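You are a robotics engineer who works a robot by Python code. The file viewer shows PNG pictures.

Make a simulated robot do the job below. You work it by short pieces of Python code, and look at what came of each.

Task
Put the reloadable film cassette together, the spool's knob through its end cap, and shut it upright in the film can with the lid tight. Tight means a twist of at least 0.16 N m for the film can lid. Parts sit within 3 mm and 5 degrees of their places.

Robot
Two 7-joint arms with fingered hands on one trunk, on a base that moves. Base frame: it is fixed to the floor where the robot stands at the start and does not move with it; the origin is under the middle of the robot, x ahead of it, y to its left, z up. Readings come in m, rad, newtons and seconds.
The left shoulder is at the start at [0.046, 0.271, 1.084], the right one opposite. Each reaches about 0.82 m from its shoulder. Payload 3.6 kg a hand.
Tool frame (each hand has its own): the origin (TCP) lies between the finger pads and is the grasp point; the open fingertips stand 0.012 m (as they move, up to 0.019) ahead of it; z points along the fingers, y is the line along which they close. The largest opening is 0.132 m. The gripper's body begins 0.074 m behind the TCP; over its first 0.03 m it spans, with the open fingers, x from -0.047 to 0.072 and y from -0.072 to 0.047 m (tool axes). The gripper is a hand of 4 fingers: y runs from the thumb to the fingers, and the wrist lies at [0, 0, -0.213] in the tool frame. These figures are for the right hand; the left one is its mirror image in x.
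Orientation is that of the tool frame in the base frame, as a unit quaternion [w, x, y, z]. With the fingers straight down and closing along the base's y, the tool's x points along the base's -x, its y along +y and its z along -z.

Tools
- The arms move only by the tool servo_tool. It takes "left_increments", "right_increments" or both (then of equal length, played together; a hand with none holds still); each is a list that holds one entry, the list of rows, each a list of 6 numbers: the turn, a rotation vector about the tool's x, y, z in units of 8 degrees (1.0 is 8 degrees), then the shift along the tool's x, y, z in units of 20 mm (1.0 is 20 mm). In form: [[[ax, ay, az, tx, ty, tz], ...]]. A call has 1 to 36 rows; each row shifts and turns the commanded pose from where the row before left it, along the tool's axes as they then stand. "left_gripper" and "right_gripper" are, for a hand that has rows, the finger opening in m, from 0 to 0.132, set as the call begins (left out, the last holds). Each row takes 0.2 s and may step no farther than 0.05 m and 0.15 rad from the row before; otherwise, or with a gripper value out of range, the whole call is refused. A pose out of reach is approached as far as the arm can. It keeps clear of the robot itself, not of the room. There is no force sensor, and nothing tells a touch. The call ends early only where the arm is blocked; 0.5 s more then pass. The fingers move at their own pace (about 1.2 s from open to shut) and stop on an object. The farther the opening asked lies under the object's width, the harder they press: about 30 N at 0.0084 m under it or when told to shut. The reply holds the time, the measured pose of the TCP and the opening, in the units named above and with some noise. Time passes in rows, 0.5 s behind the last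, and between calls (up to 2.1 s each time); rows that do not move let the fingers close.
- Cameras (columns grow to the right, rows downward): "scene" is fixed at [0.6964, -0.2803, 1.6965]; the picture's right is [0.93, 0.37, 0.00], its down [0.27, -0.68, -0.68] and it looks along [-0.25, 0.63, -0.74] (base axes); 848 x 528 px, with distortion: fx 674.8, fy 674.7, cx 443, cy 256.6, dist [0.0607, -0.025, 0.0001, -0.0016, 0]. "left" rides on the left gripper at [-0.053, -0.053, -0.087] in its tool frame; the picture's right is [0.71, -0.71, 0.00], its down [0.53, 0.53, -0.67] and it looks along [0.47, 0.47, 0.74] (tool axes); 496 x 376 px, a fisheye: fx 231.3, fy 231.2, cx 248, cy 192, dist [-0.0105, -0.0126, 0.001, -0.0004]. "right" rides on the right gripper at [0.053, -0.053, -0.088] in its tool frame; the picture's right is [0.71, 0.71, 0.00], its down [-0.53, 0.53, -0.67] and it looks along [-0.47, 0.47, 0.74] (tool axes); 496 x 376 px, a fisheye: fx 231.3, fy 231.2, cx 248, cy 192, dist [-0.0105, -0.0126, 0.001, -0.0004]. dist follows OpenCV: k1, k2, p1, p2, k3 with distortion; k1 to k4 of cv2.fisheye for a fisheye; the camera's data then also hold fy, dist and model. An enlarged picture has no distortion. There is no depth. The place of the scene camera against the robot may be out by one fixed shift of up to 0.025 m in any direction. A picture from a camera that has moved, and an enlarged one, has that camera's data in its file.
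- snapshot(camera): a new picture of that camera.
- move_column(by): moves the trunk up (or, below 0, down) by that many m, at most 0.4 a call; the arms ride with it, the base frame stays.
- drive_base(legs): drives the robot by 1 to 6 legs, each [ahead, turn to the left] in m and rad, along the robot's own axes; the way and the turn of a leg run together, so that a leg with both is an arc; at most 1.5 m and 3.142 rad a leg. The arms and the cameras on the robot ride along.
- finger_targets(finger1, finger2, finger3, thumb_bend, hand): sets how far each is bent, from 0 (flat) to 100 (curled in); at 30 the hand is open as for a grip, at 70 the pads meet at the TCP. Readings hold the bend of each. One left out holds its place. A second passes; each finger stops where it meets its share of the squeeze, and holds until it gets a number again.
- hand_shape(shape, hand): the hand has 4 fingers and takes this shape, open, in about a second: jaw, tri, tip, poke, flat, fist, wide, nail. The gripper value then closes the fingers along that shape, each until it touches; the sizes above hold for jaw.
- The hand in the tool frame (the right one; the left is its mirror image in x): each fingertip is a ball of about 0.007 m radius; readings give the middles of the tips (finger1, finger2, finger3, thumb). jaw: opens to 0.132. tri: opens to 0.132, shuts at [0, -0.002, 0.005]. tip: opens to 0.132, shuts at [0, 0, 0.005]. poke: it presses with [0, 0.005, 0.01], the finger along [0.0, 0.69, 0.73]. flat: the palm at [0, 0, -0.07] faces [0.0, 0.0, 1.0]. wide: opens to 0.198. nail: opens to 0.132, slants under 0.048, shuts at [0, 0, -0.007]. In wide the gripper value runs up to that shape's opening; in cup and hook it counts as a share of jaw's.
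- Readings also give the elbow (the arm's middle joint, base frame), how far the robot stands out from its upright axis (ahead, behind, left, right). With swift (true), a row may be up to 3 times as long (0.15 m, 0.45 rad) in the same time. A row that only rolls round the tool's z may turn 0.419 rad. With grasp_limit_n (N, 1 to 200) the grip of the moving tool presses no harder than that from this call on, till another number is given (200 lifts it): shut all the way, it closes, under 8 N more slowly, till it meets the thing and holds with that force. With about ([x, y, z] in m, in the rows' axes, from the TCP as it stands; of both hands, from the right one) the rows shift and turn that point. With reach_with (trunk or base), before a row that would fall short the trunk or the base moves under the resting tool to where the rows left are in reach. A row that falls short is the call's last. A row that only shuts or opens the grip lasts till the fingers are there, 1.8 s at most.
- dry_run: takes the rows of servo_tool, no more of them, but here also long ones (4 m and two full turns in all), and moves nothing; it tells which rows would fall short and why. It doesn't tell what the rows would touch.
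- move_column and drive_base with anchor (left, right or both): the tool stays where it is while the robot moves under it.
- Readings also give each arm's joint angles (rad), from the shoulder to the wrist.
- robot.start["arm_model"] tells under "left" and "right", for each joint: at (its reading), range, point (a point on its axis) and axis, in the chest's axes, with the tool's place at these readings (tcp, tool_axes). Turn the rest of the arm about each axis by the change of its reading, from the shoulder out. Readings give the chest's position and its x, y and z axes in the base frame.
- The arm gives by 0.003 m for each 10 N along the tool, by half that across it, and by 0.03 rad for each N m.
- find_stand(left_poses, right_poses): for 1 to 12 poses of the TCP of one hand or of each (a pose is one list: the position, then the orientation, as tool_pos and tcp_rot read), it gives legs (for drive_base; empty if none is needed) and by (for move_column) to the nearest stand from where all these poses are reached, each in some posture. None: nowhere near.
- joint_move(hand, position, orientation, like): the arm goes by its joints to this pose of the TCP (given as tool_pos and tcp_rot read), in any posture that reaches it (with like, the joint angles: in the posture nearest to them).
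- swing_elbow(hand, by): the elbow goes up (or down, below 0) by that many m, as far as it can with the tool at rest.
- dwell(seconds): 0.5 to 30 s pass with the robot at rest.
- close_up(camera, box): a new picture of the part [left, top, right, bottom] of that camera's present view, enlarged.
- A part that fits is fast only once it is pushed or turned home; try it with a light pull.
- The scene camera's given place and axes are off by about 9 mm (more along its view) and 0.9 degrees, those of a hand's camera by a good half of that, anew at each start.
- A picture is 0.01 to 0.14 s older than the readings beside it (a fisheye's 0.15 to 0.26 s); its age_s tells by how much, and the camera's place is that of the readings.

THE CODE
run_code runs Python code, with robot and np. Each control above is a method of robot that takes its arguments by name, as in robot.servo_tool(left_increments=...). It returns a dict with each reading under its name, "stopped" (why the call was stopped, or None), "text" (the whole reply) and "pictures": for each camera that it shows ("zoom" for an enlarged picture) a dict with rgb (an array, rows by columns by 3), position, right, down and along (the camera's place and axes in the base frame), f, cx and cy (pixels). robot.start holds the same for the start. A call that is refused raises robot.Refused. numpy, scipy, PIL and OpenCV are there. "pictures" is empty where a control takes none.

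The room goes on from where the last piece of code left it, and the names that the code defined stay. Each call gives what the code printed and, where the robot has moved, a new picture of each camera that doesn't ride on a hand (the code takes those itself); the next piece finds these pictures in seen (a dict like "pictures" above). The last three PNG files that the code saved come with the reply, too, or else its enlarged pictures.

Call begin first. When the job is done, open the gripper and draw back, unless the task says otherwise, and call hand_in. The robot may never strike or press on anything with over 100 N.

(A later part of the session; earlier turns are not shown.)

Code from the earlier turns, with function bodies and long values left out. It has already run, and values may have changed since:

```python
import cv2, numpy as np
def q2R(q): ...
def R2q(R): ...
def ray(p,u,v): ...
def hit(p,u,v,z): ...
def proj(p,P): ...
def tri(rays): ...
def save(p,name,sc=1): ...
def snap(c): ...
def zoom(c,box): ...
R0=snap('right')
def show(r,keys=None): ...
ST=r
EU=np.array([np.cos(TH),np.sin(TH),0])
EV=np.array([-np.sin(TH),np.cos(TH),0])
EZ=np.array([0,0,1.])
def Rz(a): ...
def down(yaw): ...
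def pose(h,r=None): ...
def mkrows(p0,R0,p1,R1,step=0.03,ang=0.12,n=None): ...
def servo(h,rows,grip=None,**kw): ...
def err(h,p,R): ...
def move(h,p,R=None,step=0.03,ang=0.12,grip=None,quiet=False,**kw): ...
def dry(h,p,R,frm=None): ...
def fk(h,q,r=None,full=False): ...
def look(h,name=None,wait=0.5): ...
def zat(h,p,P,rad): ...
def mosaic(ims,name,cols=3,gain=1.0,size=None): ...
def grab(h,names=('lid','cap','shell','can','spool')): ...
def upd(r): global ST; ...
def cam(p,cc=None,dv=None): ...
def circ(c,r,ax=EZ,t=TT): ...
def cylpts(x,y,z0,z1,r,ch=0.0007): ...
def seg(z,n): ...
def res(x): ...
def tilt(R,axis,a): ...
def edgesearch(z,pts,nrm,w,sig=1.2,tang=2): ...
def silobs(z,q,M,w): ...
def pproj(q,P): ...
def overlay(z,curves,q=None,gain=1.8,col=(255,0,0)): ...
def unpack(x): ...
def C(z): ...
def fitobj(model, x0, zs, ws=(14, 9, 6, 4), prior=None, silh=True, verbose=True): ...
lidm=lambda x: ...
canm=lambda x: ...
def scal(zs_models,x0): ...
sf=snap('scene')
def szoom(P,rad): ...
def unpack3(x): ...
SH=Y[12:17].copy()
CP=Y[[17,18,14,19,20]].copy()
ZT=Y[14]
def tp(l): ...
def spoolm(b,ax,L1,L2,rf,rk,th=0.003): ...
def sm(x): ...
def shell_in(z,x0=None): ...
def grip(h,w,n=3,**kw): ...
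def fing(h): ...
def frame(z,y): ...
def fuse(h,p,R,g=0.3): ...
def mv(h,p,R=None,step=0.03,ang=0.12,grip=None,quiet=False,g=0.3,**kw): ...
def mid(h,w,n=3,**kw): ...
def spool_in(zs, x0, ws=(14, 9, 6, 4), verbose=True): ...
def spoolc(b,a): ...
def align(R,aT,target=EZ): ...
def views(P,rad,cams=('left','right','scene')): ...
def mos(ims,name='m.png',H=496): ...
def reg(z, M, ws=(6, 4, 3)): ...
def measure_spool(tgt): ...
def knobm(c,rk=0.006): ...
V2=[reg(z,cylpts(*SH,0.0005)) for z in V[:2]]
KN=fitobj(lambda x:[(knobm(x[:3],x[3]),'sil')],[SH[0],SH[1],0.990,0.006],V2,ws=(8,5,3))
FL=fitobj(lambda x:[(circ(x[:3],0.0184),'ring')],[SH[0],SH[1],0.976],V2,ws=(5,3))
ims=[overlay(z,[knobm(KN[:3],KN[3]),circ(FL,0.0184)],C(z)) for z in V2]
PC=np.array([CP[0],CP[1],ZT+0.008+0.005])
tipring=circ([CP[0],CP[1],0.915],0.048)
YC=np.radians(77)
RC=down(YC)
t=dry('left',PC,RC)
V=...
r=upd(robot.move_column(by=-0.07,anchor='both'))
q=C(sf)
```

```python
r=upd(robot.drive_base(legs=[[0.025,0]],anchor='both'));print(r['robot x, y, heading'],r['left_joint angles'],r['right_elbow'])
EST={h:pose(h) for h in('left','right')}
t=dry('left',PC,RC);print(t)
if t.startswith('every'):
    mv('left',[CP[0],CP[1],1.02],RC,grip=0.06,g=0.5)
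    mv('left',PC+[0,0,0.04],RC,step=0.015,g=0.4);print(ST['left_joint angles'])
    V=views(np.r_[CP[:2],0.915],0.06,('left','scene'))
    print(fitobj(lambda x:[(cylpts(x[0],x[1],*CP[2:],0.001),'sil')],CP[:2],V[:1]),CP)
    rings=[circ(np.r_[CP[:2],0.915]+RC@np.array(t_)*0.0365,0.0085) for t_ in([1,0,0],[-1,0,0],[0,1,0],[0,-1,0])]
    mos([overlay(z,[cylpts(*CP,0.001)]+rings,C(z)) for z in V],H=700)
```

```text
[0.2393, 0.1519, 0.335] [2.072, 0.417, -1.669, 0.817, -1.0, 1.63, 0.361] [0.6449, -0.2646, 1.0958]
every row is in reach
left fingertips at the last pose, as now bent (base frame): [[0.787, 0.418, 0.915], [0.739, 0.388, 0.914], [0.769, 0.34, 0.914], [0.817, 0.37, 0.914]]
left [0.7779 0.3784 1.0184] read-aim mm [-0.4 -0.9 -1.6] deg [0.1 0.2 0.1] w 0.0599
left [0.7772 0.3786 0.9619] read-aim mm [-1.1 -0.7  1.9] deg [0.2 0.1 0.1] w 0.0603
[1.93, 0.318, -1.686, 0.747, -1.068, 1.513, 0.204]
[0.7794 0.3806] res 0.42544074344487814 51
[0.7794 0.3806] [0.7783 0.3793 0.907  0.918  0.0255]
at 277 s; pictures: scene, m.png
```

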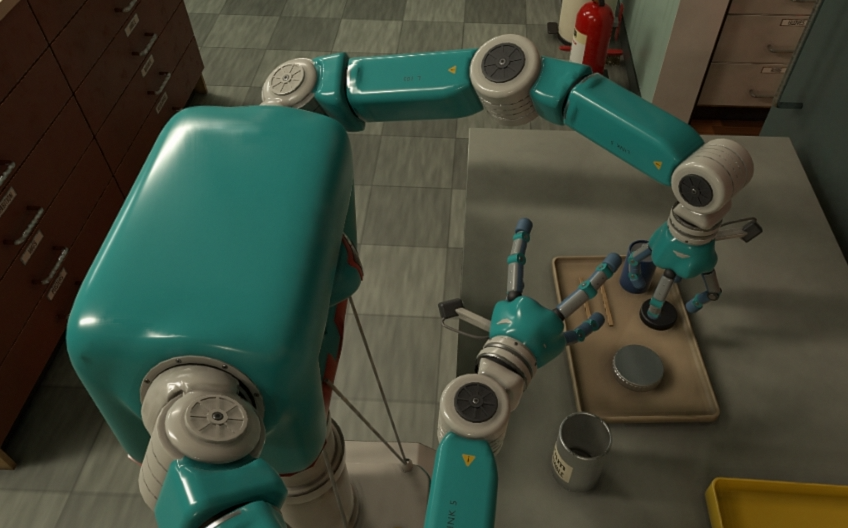

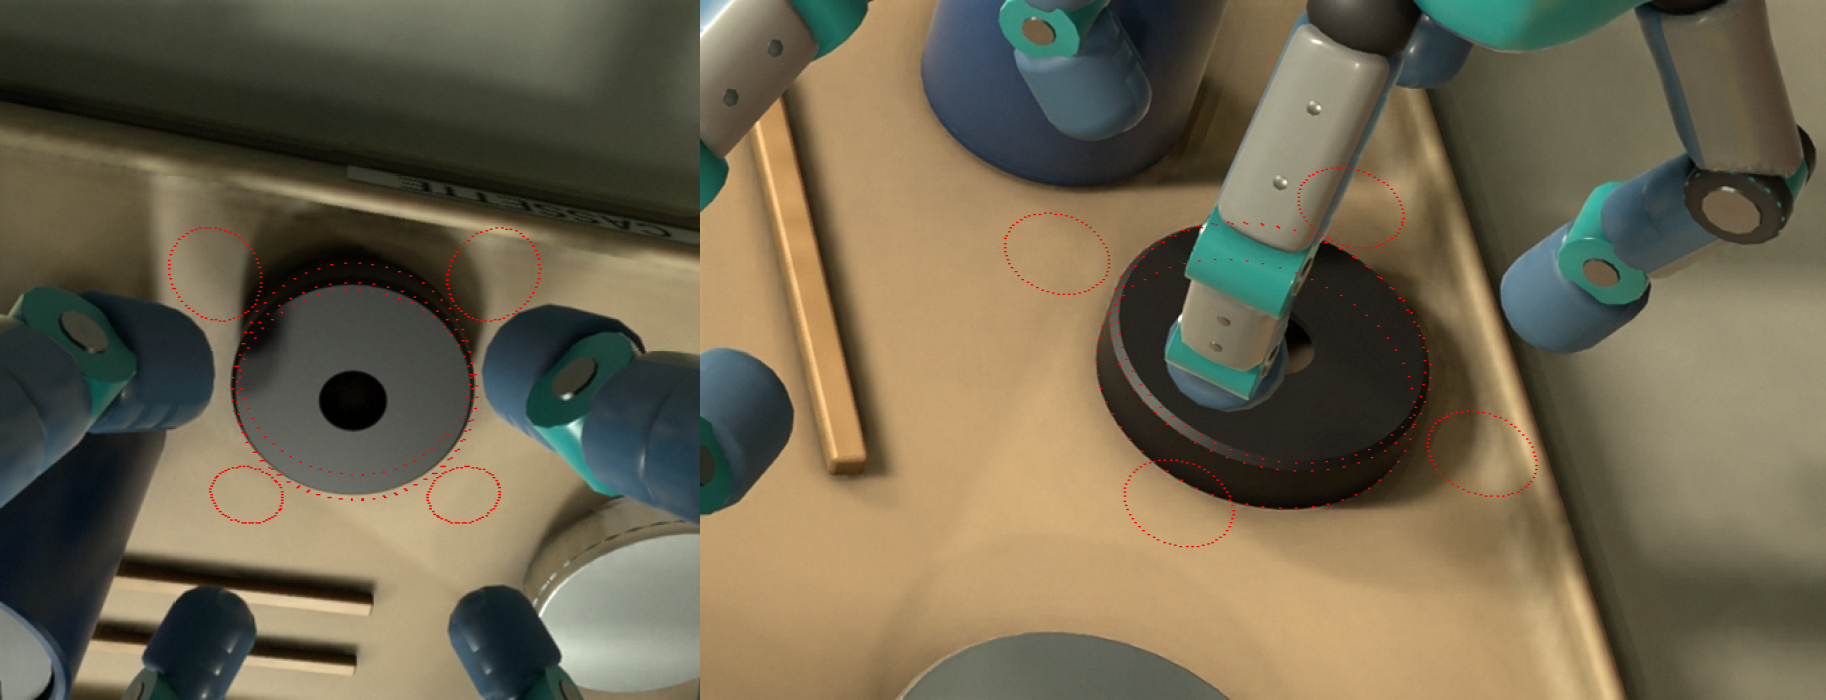

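```python
RC=down(np.radians(73));PC=np.array([CP[0]+0.0002,CP[1]+0.0004,ZT+0.0083+0.005])
mv('left',PC+[0,0,0.018],RC,step=0.008,grip=0.056)
mv('left',PC+[0,0,0.006],RC,step=0.004)
mv('left',PC,RC,step=0.002)
V=views(np.r_[CP[:2],0.92],0.06,('left','scene'));fing('left')
print(fitobj(lambda x:[(cylpts(x[0],x[1],*CP[2:],0.001),'sil')],CP[:2],V[:1]),CP)
mos([overlay(z,[cylpts(*CP,0.001),cylpts(*SH,0.0005)],C(z)) for z in V],H=700)
```

```text
left [0.7783 0.3786 0.9386] read-aim mm [-0.2 -1.1  0.3] deg [ 0.1 -0.2 -0.1] w 0.0535
left [0.7788 0.3803 0.9282] read-aim mm [0.3 0.6 1.9] deg [ 0.1 -0.2  0. ] w 0.0541
left [0.7789 0.3809 0.9195] read-aim mm [ 0.4  1.2 -0.8] deg [ 0.1 -0.2  0. ] w 0.0541
left jaw w 0.0541 [53.0, 53.0, 53.0, 54.0] [[-0.0342, 0.0, 0.0051], [-0.0001, 0.0344, 0.0047], [0.0333, -0.0012, 0.0045], [-0.0002, -0.0348, 0.006]]
[0.7789 0.3788] res 0.751844618607637 47
[0.7789 0.3788] [0.7783 0.3793 0.907  0.918  0.0255]
at 281 s; pictures: scene, m.png
```

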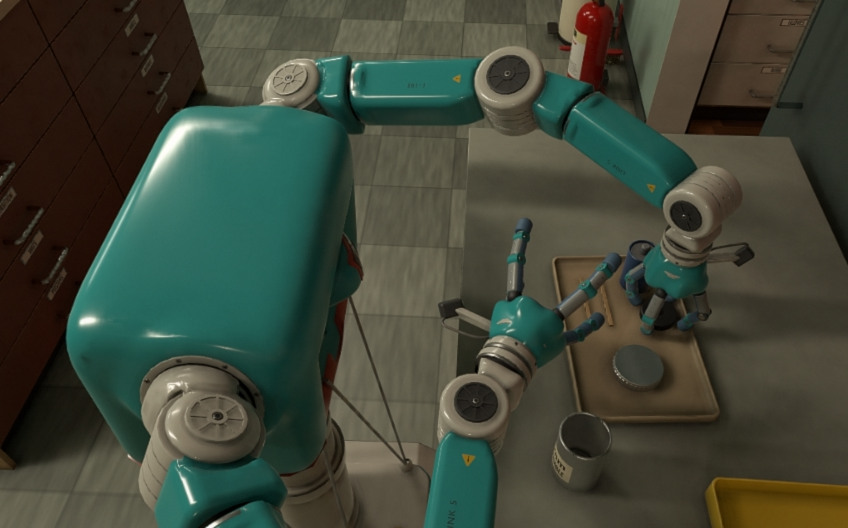

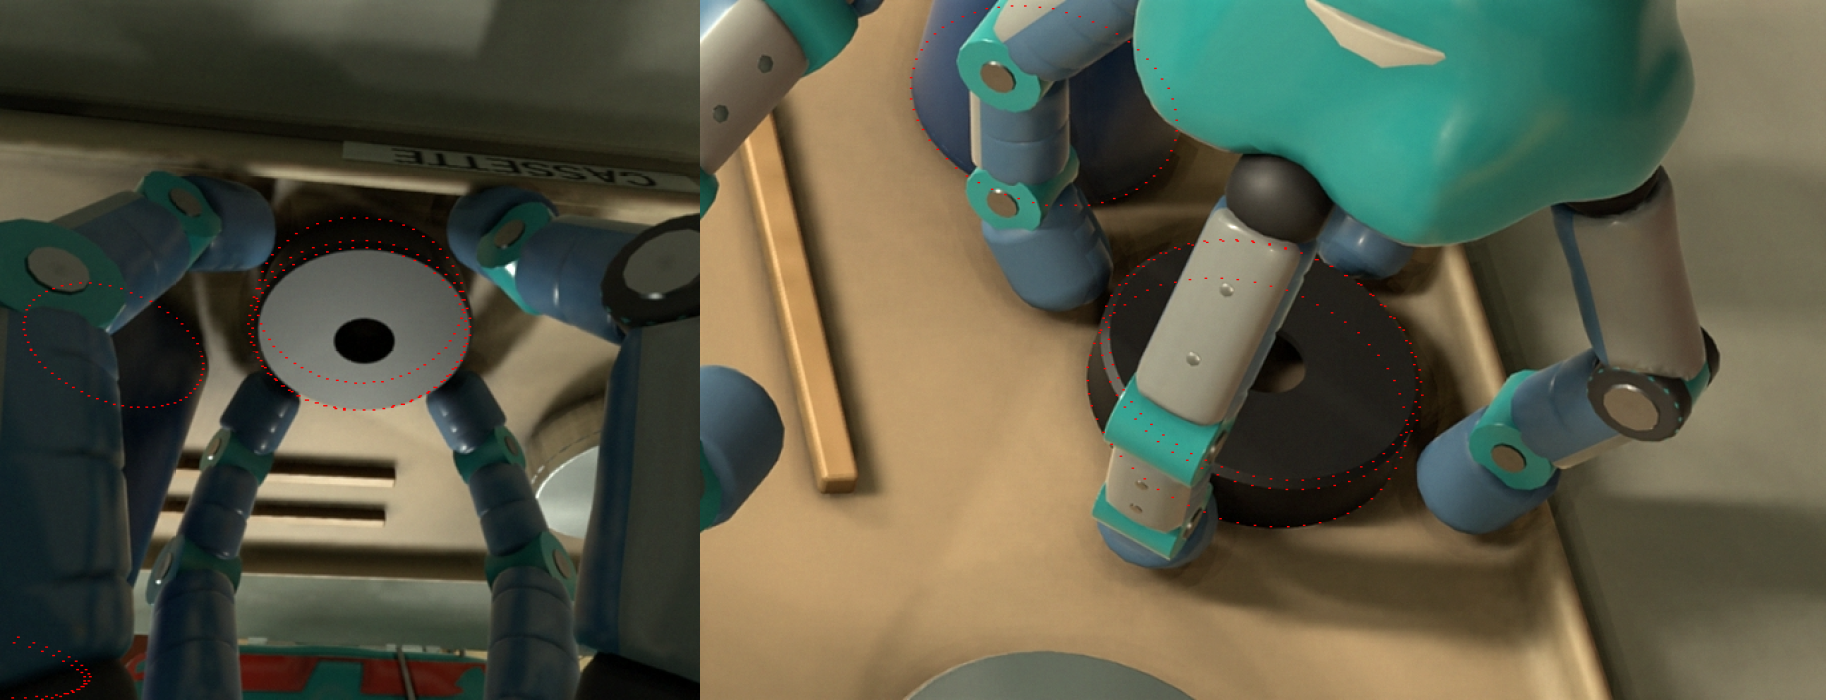

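```python
mv('left',PC-[0,0,0.0004],RC,g=0.1)
grip('left',0.03,4,grasp_limit_n=14);fing('left')
mv('left',PC+[0,0,0.015],RC,step=0.004);fing('left')
mv('left',PC+[0,0,0.11],RC,step=0.015);fing('left')
def capc(c,a,r=0.0255,h=0.011,ch=0.001):
    c=np.array(c);a=np.array(a)/np.linalg.norm(a)
    return np.vstack([circ(c-a*h,r,a),circ(c-a*ch,r,a),circ(c,r-ch,a)])
def cap_in(zs,c0,a0=EZ,ws=(10,7,5,3),r=0.0255,h=0.011,hole=0.007,sa=0.002):
    def get(x):
        a=np.array(a0)+[x[3]/0.05,x[4]/0.05,0];return x[:3],a/np.linalg.norm(a)
    def m(x):
        c,a=get(x);return [(capc(c,a,r,h),'sil')]+([(circ(c,hole,a),'ring')] if hole else [])
    x0=np.r_[c0,0,0];return get(fitobj(m,x0,zs,ws,prior=lambda x:(x-x0)/np.array([.003,.003,.003,sa,sa])))
c0=np.r_[PC[:2],CP[3]+0.11]
V=views(c0,0.05)
c1,n1=cap_in(V,c0);P,R=EST['left'];print(c1-c0,n1,R.T@(c1-P))
mos([overlay(z,[capc(c1,n1),circ(c1,0.007,n1)],C(z)) for z in V])
```

```text
left [0.7794 0.381  0.9187] read-aim mm [ 0.9  1.3 -1.2] deg [ 0.1 -0.2  0. ] w 0.0541
left jaw w 0.0449 [57.0, 56.0, 57.0, 57.0] [[-0.0281, -0.0003, 0.0052], [-0.0011, 0.0302, 0.0052], [0.0289, -0.0005, 0.0048], [-0.0002, -0.028, 0.0052]]
left [0.7773 0.3801 0.9324] read-aim mm [-1.2  0.4 -2.9] deg [-0.2 -0.1 -0.1] w 0.0446
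left jaw w 0.0446 [57.0, 56.0, 57.0, 57.0] [[-0.0281, -0.0003, 0.0052], [-0.0011, 0.0302, 0.0052], [0.0289, -0.0005, 0.0048], [-0.0002, -0.028, 0.0052]]
left [0.7781 0.3784 1.0312] read-aim mm [-0.4 -1.3  0.9] deg [ 0.1  0.2 -0.1] w 0.0446
left jaw w 0.0446 [57.0, 56.0, 57.0, 57.0] [[-0.0281, -0.0003, 0.0052], [-0.0011, 0.0302, 0.0052], [0.0289, -0.0005, 0.0048], [-0.0002, -0.028, 0.0052]]
[ 0.7781  0.3787  1.0302 -0.     -0.0012] res 0.8623232665143779 224
[-0.0004 -0.001   0.0022] [-0.0004 -0.0245  0.9997] [0.0007 0.0001 0.0003]
at 287 s; pictures: scene, m.png
```

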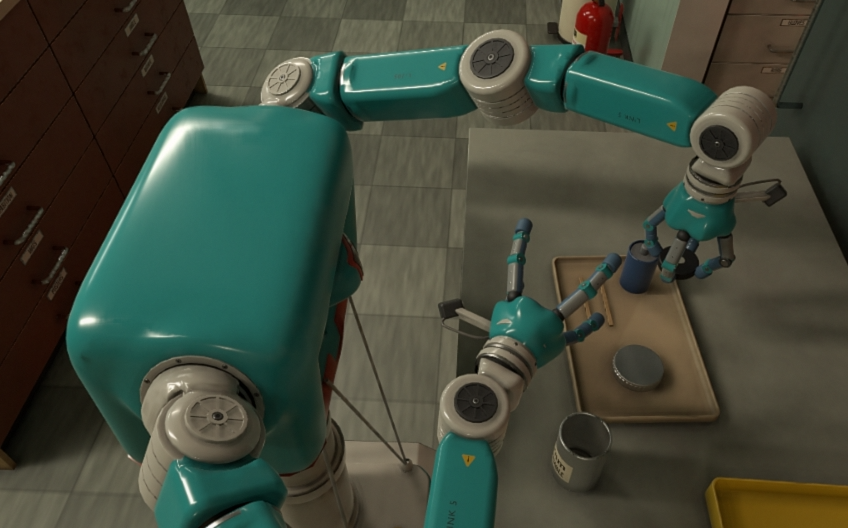

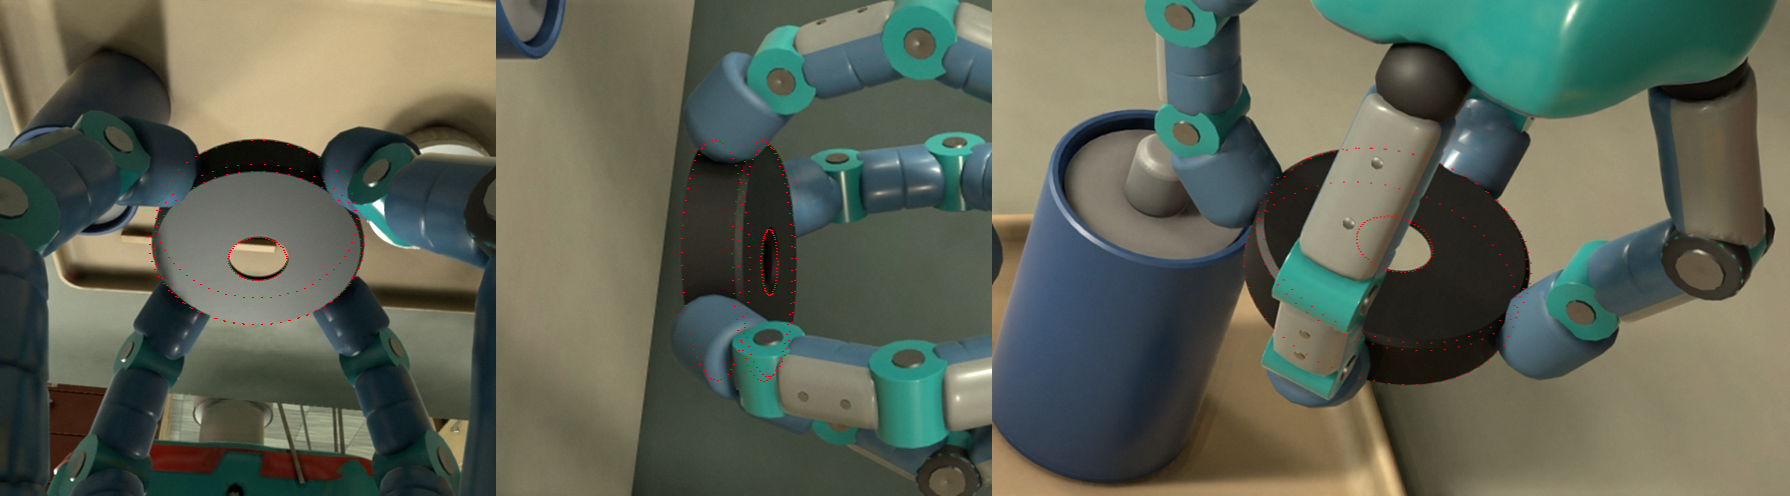

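```python
P,R=EST['left'];cT=R.T@(c1-P);nT=R.T@n1
ims=[];res_=[]
for Pn in ([0.70,0.33,1.10],[0.68,0.31,1.19]):
    mv('left',Pn,RC,step=0.02);P,R=EST['left'];c0=P+R@cT
    V=views(c0-[0,0,0.005],0.04)
    c1,n1=cap_in(V,c0,R@nT,hole=None);print(R.T@(c1-P),R.T@n1);res_.append((R.T@(c1-P),R.T@n1))
    ims.append(overlay(V[1],[capc(c1,n1)],C(V[1]),3.0))
zr=V[1]
mos(ims+[np.clip(np.asarray(zr['rgb']).astype(float)*5,0,255).astype(np.uint8)],H=640);print(nT)
```

```text
left [0.6997 0.3294 1.101 ] read-aim mm [-0.3 -0.6  1. ] deg [0.2 0.1 0. ] w 0.0442
[ 0.6991  0.3292  1.1003 -0.001   0.0005] res 0.6027263489797439 88
[0.0008 0.0006 0.    ] [ 0.0195  0.017  -0.9997]
left [0.6802 0.3129 1.1897] read-aim mm [ 0.2  2.9 -0.3] deg [0.1 0.2 0. ] w 0.0442
[ 0.679   0.3127  1.1883  0.0015 -0.0003] res 0.7301857849053828 122
[-0.0014  0.0015  0.0016] [ 0.0197 -0.0361 -0.9992]
[ 0.0233 -0.0055 -0.9997]
at 291 s; pictures: scene, m.png
```

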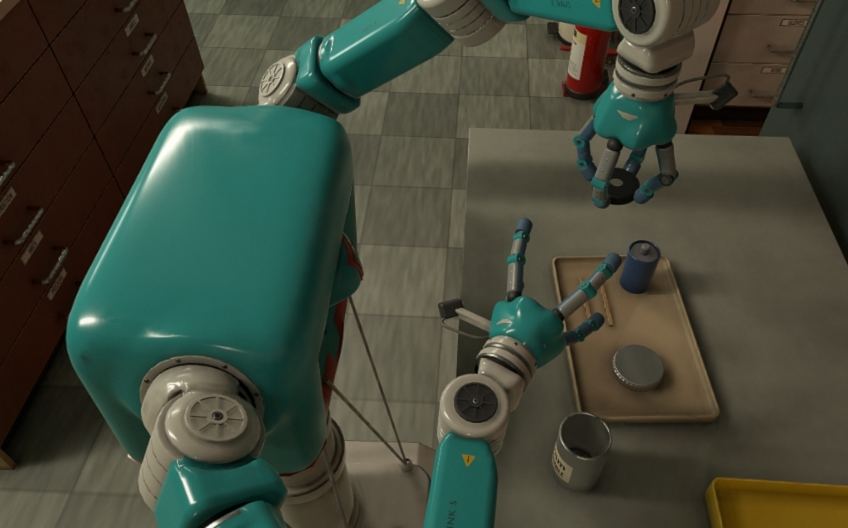

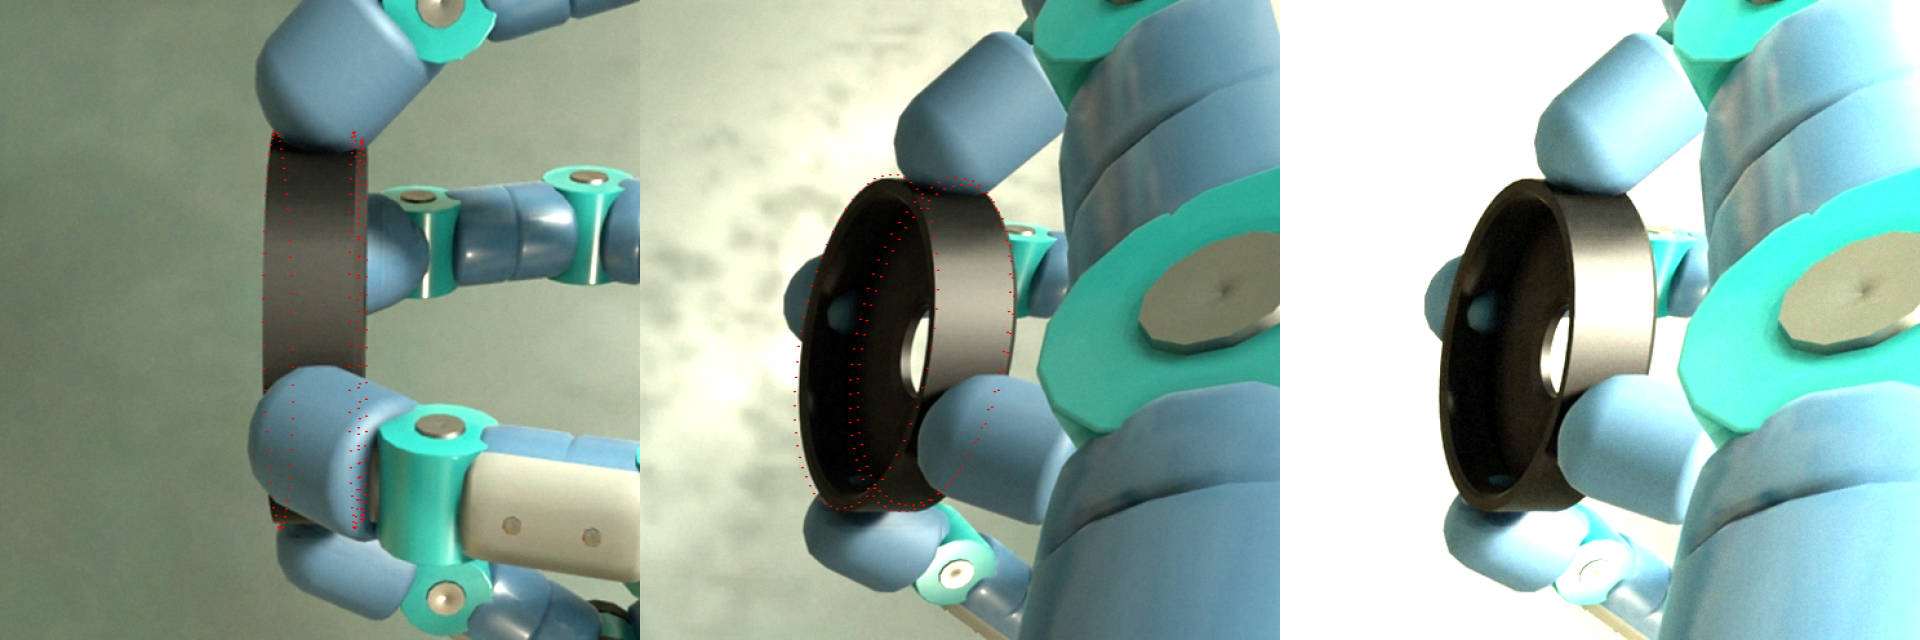

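```python
cT=np.array([0.0006,0.0003,0.0002]);nT=np.array([0.021,0.0,-1]);nT/=np.linalg.norm(nT)
RK=align(down(np.radians(100)),nT)
tg=np.array([SH[0],SH[1],1.05]);mv('left',tg-RK@cT,RK,step=0.02)
tg[2]=1.005;mv('left',tg-RK@cT,RK,step=0.008,grip=0.03,grasp_limit_n=8);fing('left')
def measure_cap(tg,n0=EZ):
    V=views(np.r_[SH[:2],0.97],0.065)
    V2=[reg(z,cylpts(*SH,0.0005)) for z in V];print([(round(float(a['cx']-b['cx']),1),round(float(a['cy']-b['cy']),1)) for a,b in zip(V2,V)])
    c,n=cap_in(V2,tg,n0,ws=(7,5,3));print('offset mm',(c-np.r_[SH[:2],SH[3]])*1000,'normal',n)
    mos([overlay(z,[capc(c,n),circ(c,0.007,n),cylpts(*SH,0.0005)],C(z)) for z in V2]);return c,n
c1,n1=measure_cap(tg)
```

```text
left [0.7388 0.4299 1.0496] read-aim mm [ 2.8 -1.2 -0.6] deg [-0.1  0.1 -0.3] w 0.0446
left [0.7365 0.4305 1.0039] read-aim mm [ 0.5 -0.6 -1.3] deg [-0.1  0.1  0.1] w 0.046
left jaw w 0.046 [57.0, 56.0, 56.0, 56.0] [[-0.0281, -0.0003, 0.0052], [0.0007, 0.0312, 0.0043], [0.0289, -0.0005, 0.0048], [-0.0002, -0.028, 0.0052]]
[(-0.9, -2.0), (-0.4, 1.1), (1.1, -0.8)]
[0.7351 0.4297 1.0043 0.0002 0.0009] res 0.86205335801489 237
offset mm [-0.6757 -0.817  26.1107] normal [0.0046 0.0181 0.9998]
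at 296 s; pictures: scene, m.png
```

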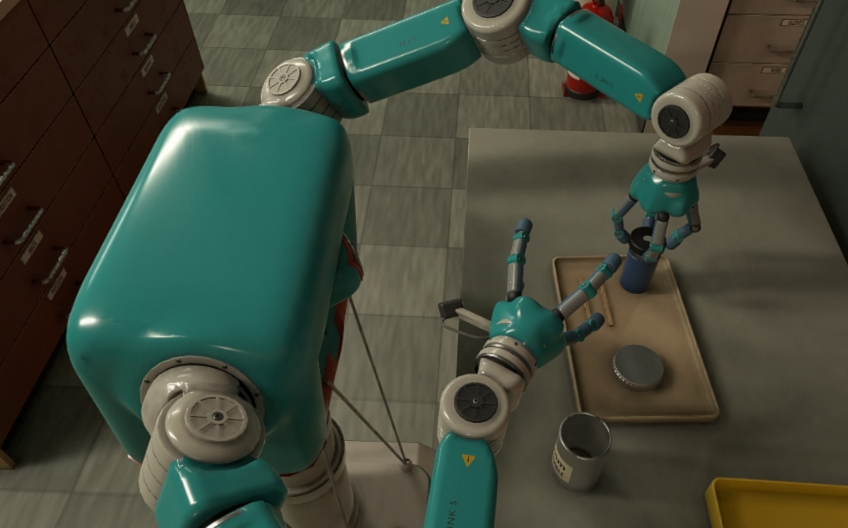

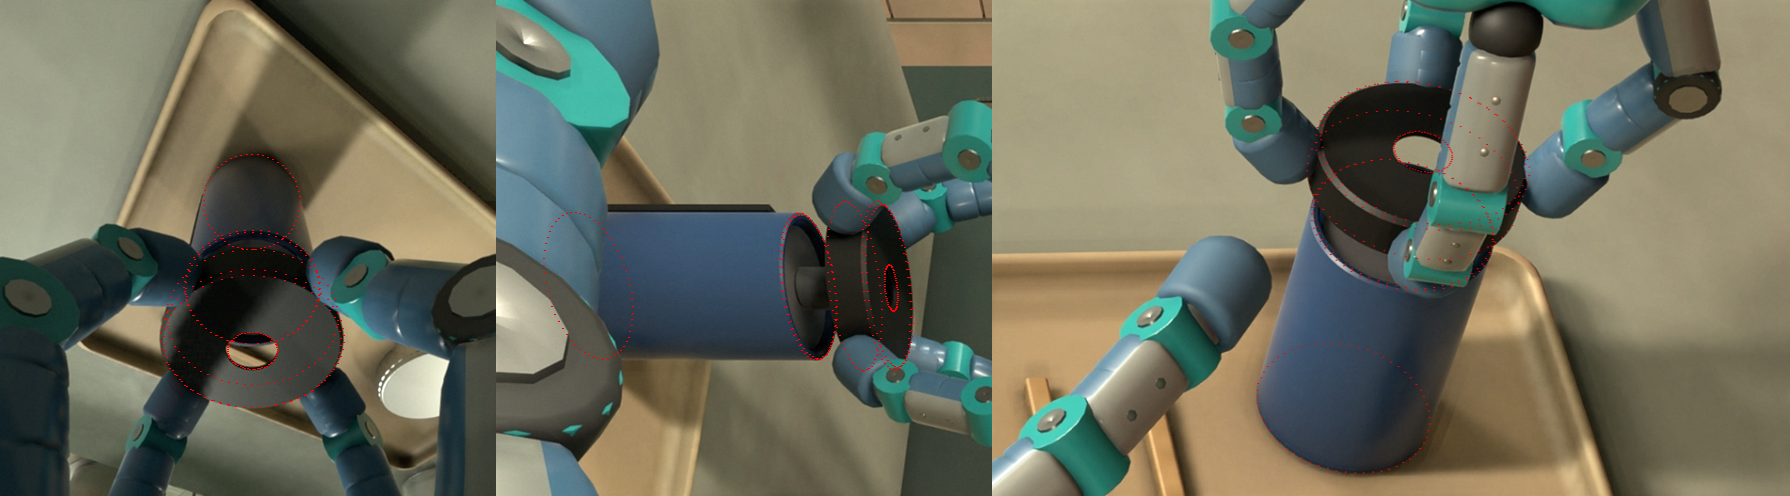

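```python
P,R=EST['left'];cT=R.T@(c1-P);nT=R.T@(n1+0.3*EZ);nT/=np.linalg.norm(nT);RK=align(R,nT)
tg=np.array([SH[0],SH[1],SH[3]+0.0155]);mv('left',tg-RK@cT,RK,step=0.003,g=0.05)
c1,n1=measure_cap(tg)
```

```text
left [0.7374 0.4309 0.9969] read-aim mm [ 0.6 -0.9  2.7] deg [-0.2  0.2  0.1] w 0.0454
[(2.4, 0.5), (4.4, 3.3), (1.0, -0.8)]
[0.7362 0.431  0.9942 0.001  0.0005] res 0.5499634285784074 243
offset mm [ 0.3751  0.4596 16.0012] normal [0.0202 0.0104 0.9997]
at 298 s; pictures: scene, m.png
```

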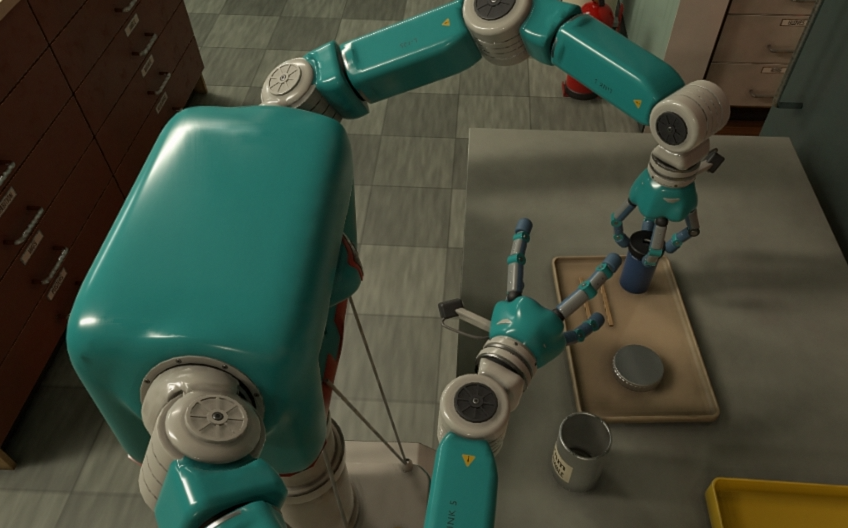

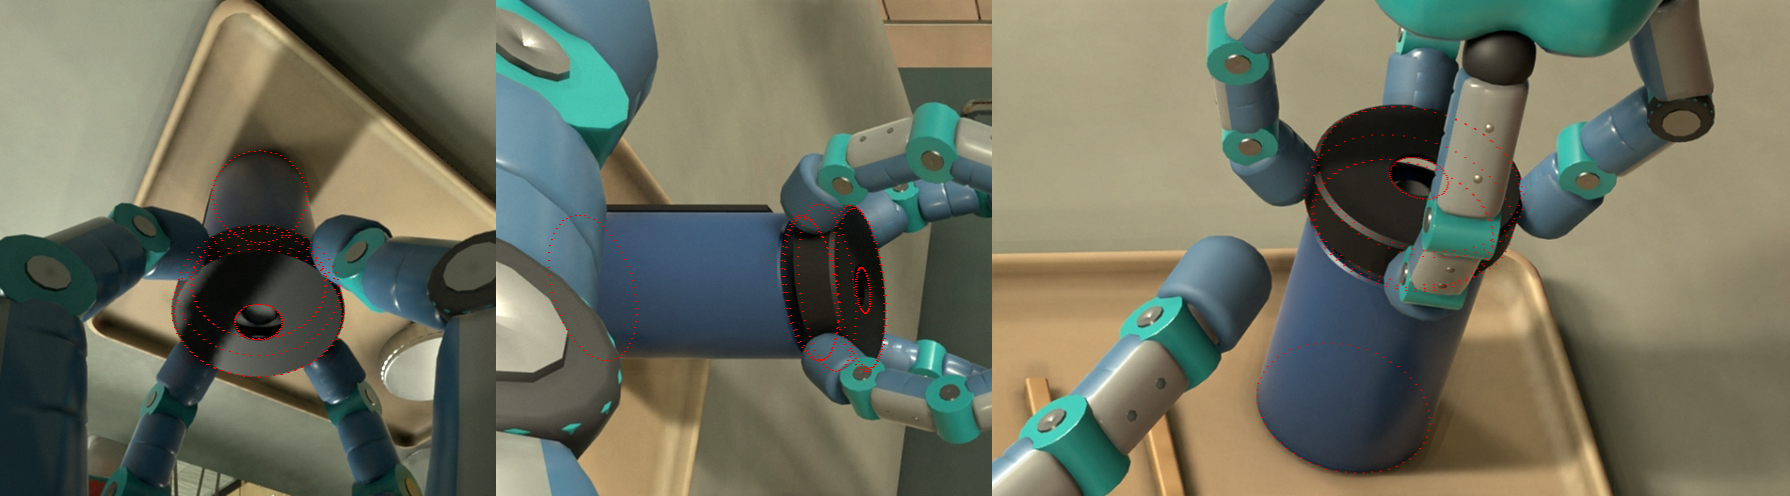

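```python
P,R=EST['left'];cT=R.T@(c1-P-[0.0001,0.0001,0]);nT=R.T@(n1+1.5*EZ);nT/=np.linalg.norm(nT);RK=align(R,nT)
tg=np.array([SH[0],SH[1],SH[3]+0.007]);mv('left',tg-RK@cT,RK,step=0.0015,g=0.0);fing('left')
V=views(np.r_[SH[:2],0.975],0.05)
c1,n1=cap_in(V,tg,ws=(7,5,3));print('offset mm',(c1-np.r_[SH[:2],SH[3]])*1000,'normal',n1)
mos([overlay(z,[capc(c1,n1),circ(c1,0.007,n1),cylpts(*SH,0.0005)],C(z)) for z in V])
```

```text
left [0.7375 0.4311 0.9857] read-aim mm [ 0.9 -0.3  0.3] deg [-0.1 -0.2  0. ] w 0.0455
left jaw w 0.0455 [57.0, 56.0, 56.0, 57.0] [[-0.0281, -0.0003, 0.0052], [0.0007, 0.0312, 0.0043], [0.0289, -0.0005, 0.0048], [-0.0002, -0.028, 0.0052]]
[ 0.7361  0.4314  0.9857 -0.0003  0.0002] res 0.831176763859558 220
offset mm [0.2777 0.9197 7.5047] normal [-0.0068  0.0038  1.    ]
at 301 s; pictures: scene, m.png
```

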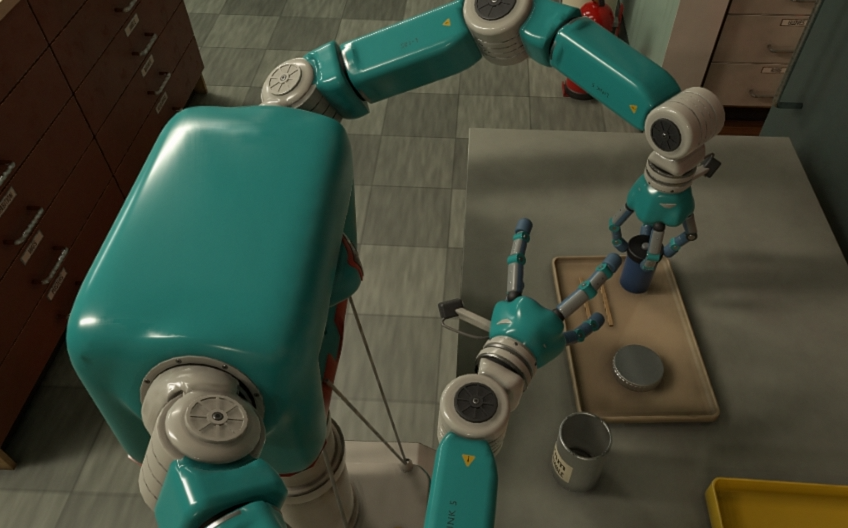

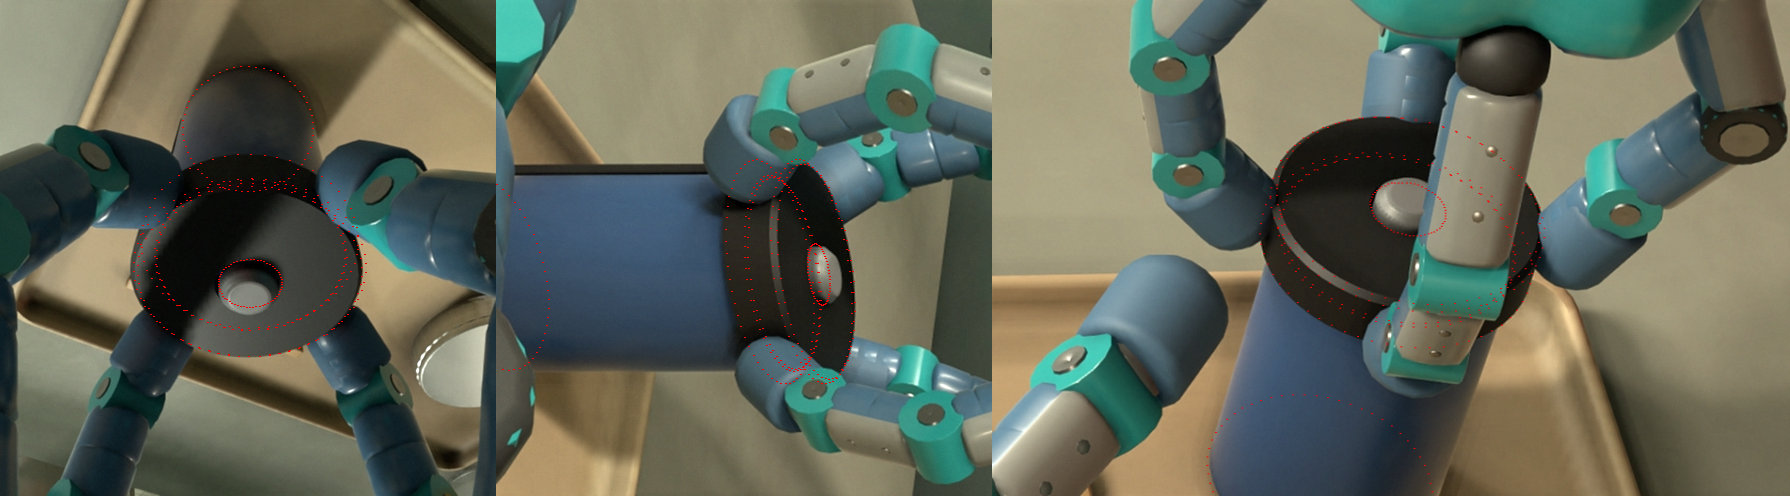

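```python
P0,R0_=EST['left'];P0=P0+[-0.0002,-0.0005,0]
grip('left',0.03,2,grasp_limit_n=18)
def press_to(dz):
    p0,R=EST['left'];p=P0-[0,0,dz]
    r=servo('left',mkrows(p0,R,p,R,0.0012)+[[0]*6]);EST['left']=(p,R)
    V=views(np.r_[SH[:2],0.975],0.05)
    c,n=cap_in(V,np.r_[SH[:2],max(SH[3]+0.0075-dz,SH[3]+0.004)],ws=(9,6,4,3))
    print(dz,'read-aim',np.round((pose('left')[0]-p)*1000,1),'cap',np.round((c-np.r_[SH[:2],SH[3]])*1000,1),n,ST['left_grip_width'])
    return V,c,n,r
for dz in(0.003,0.006,0.009):
    V,c1,n1,r=press_to(dz)
    if r['stopped']: break
mos([overlay(z,[capc(c1,n1),circ(c1,0.007,n1),cylpts(*SH,0.0005)],C(z)) for z in V])
```

```text
[ 0.7365  0.4305  0.9828 -0.0006 -0.0002] res 0.6846893767057127 207
0.003 read-aim [ 1.9 -0.7  0. ] cap [ 0.7 -0.   4.7] [-0.012  -0.004   0.9999] 0.0449
[ 0.7363  0.4314  0.981  -0.0001 -0.0001] res 0.5362029717530158 203
0.006 read-aim [0.6 0.4 1.3] cap [0.5 0.9 2.8] [-0.0016 -0.0017  1.    ] 0.0449
[ 0.7364  0.4313  0.9805  0.0004 -0.0001] res 0.5690544919822589 163
0.009 read-aim [0.9 1.2 4.2] cap [0.6 0.8 2.4] [ 0.0085 -0.0012  1.    ] 0.045
at 307 s; pictures: scene, m.png
```

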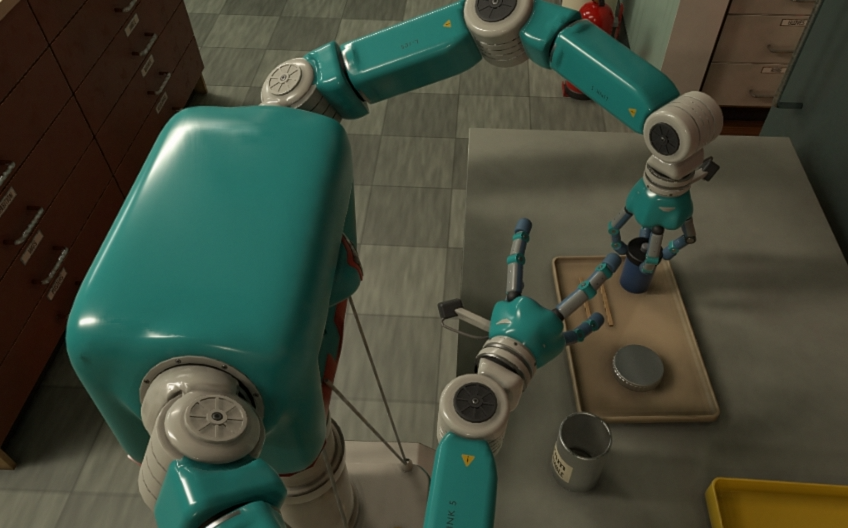

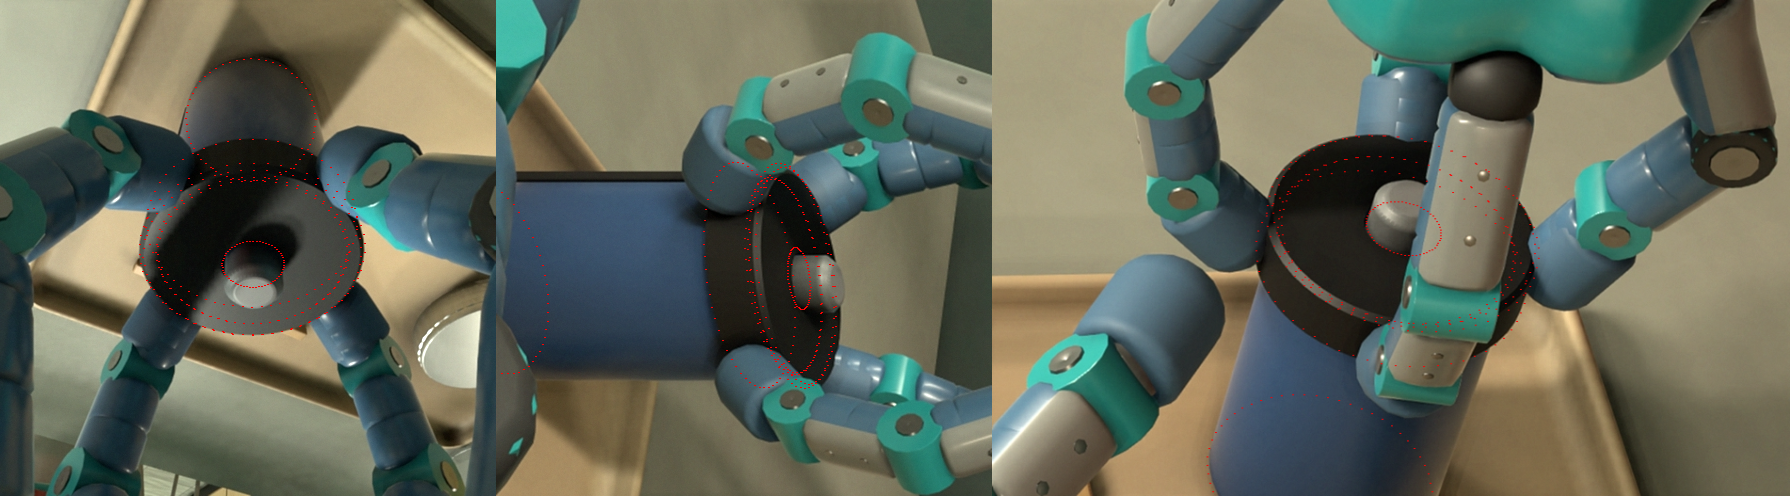

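```python
V,c1,n1,r=press_to(0.012)
V,c1,n1,r=press_to(0.005)
p0,R=EST['left'];mv('left',p0+[0,0,0.008],R,step=0.002,g=0.3)
V=views(np.r_[SH[:2],0.95],0.07)
mos([overlay(z,[cylpts(*SH,0.0005)],C(z)) for z in V]);fing('left')
```

```text
[ 0.7363  0.4307  0.9813 -0.0009 -0.0001] res 0.9126645920000938 173
0.012 read-aim [0.6 1.3 6.9] cap [0.5 0.2 3.1] [-0.0182 -0.0015  0.9998] 0.045
[ 0.7358  0.4317  0.982  -0.001  -0.0009] res 1.014692803181375 175
0.005 read-aim [0.8 1.4 1.6] cap [-0.   1.2  3.8] [-0.0206 -0.0186  0.9996] 0.0449
left [0.7362 0.4314 0.9891] read-aim mm [-0.2  0.5  0.7] deg [-0.2 -0.3  0. ] w 0.045
left jaw w 0.045 [58.0, 56.0, 57.0, 57.0] [[-0.0273, 0.0001, 0.0041], [0.0, 0.0293, 0.0047], [0.0298, 0.0, 0.0046], [-0.0003, -0.0259, 0.005]]
at 313 s; pictures: scene, m.png
```

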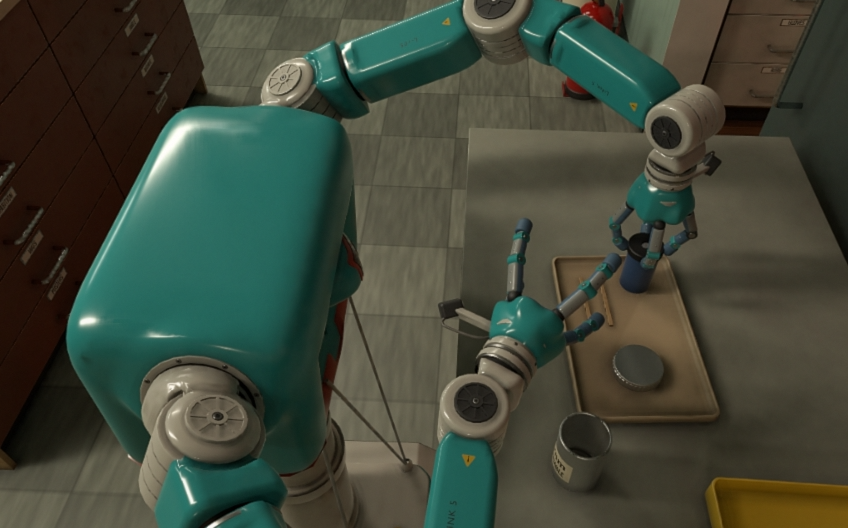

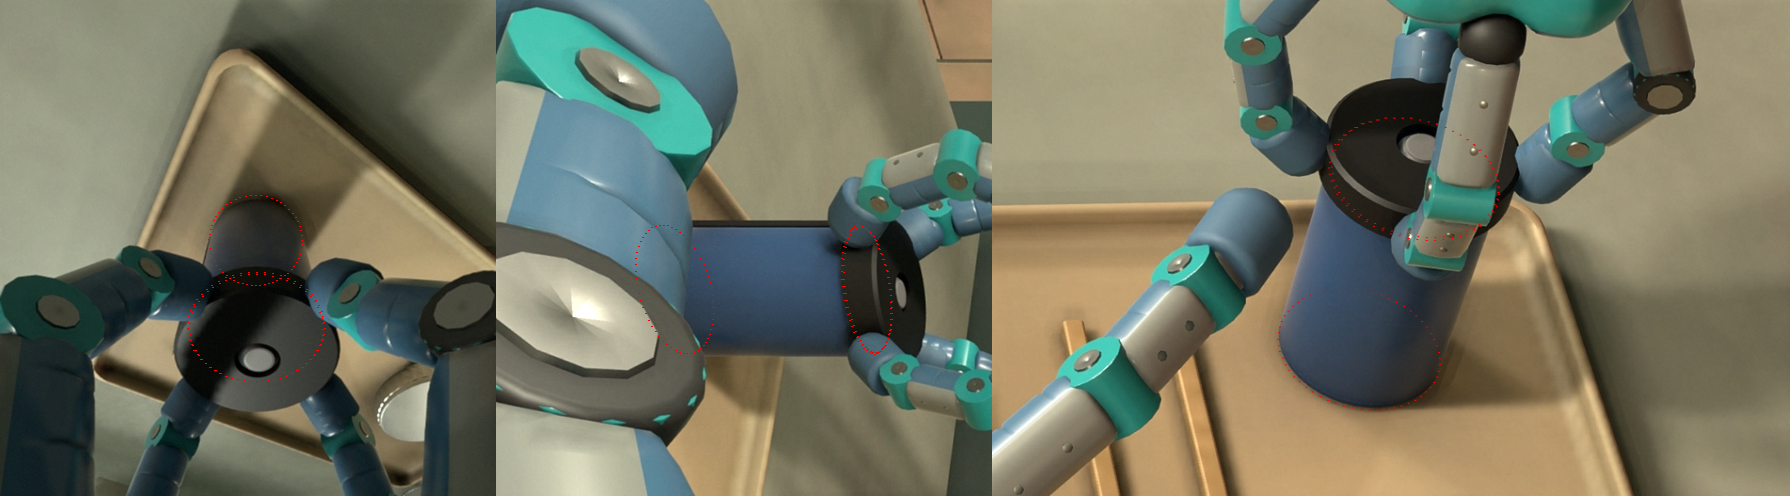

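```python
p0,R=EST['left'];mv('left',P0-[0,0,0.0042],R,step=0.0015,g=0.1)
grip('left',0.06,3)
p0,R=EST['left'];mv('left',p0+[0,0,0.035],down(np.radians(128)),step=0.008,ang=0.1,grip=0.075)
def capstate(name='m.png',ws=(8,5,3),cams=('left','right','scene'),z0=0.003):
    V=views(np.r_[SH[:2],0.965],0.055,cams)
    V.append(szoom(np.r_[SH[:2],0.955],0.06))
    c,n=cap_in(V,np.r_[SH[:2],SH[3]+z0],ws=ws)
    k=fitobj(lambda x:[(knobm(x[:3],0.006),'sil')],KN[:3],V,ws=(6,4,3),verbose=False)
    print('cap',np.round((c-np.r_[SH[:2],SH[3]])*1000,2),n,'knob over cap',np.round((k-c)*1000,2))
    mos([overlay(z,[capc(c,n),circ(c,0.007,n),cylpts(*SH,0.0005)[:120],knobm(k)],C(z)) for z in V[:-1]],name);return V,c,n
VA,cA,nA=capstate()
ZA=szoom(np.r_[SH[:2],0.975],0.035);save(np.clip(np.asarray(ZA['rgb'])*2.0,0,255),'m2.png')
```

```text
left [0.7365 0.4314 0.9809] read-aim mm [ 0.1  0.5 -0.3] deg [ 0.  -0.1  0. ] w 0.045
left [0.7371 0.4318 1.0167] read-aim mm [0.7 0.9 0.6] deg [-0.2 -0.1  0. ] w 0.0745
[0.7363 0.4314 0.981  0.     0.    ] res 0.7504291795914383 313
cap [0.48 0.87 2.9 ] [0.0005 0.0005 1.    ] knob over cap [-0.66 -0.66  8.53]
at 318 s; pictures: scene, m.png, m2.png
```

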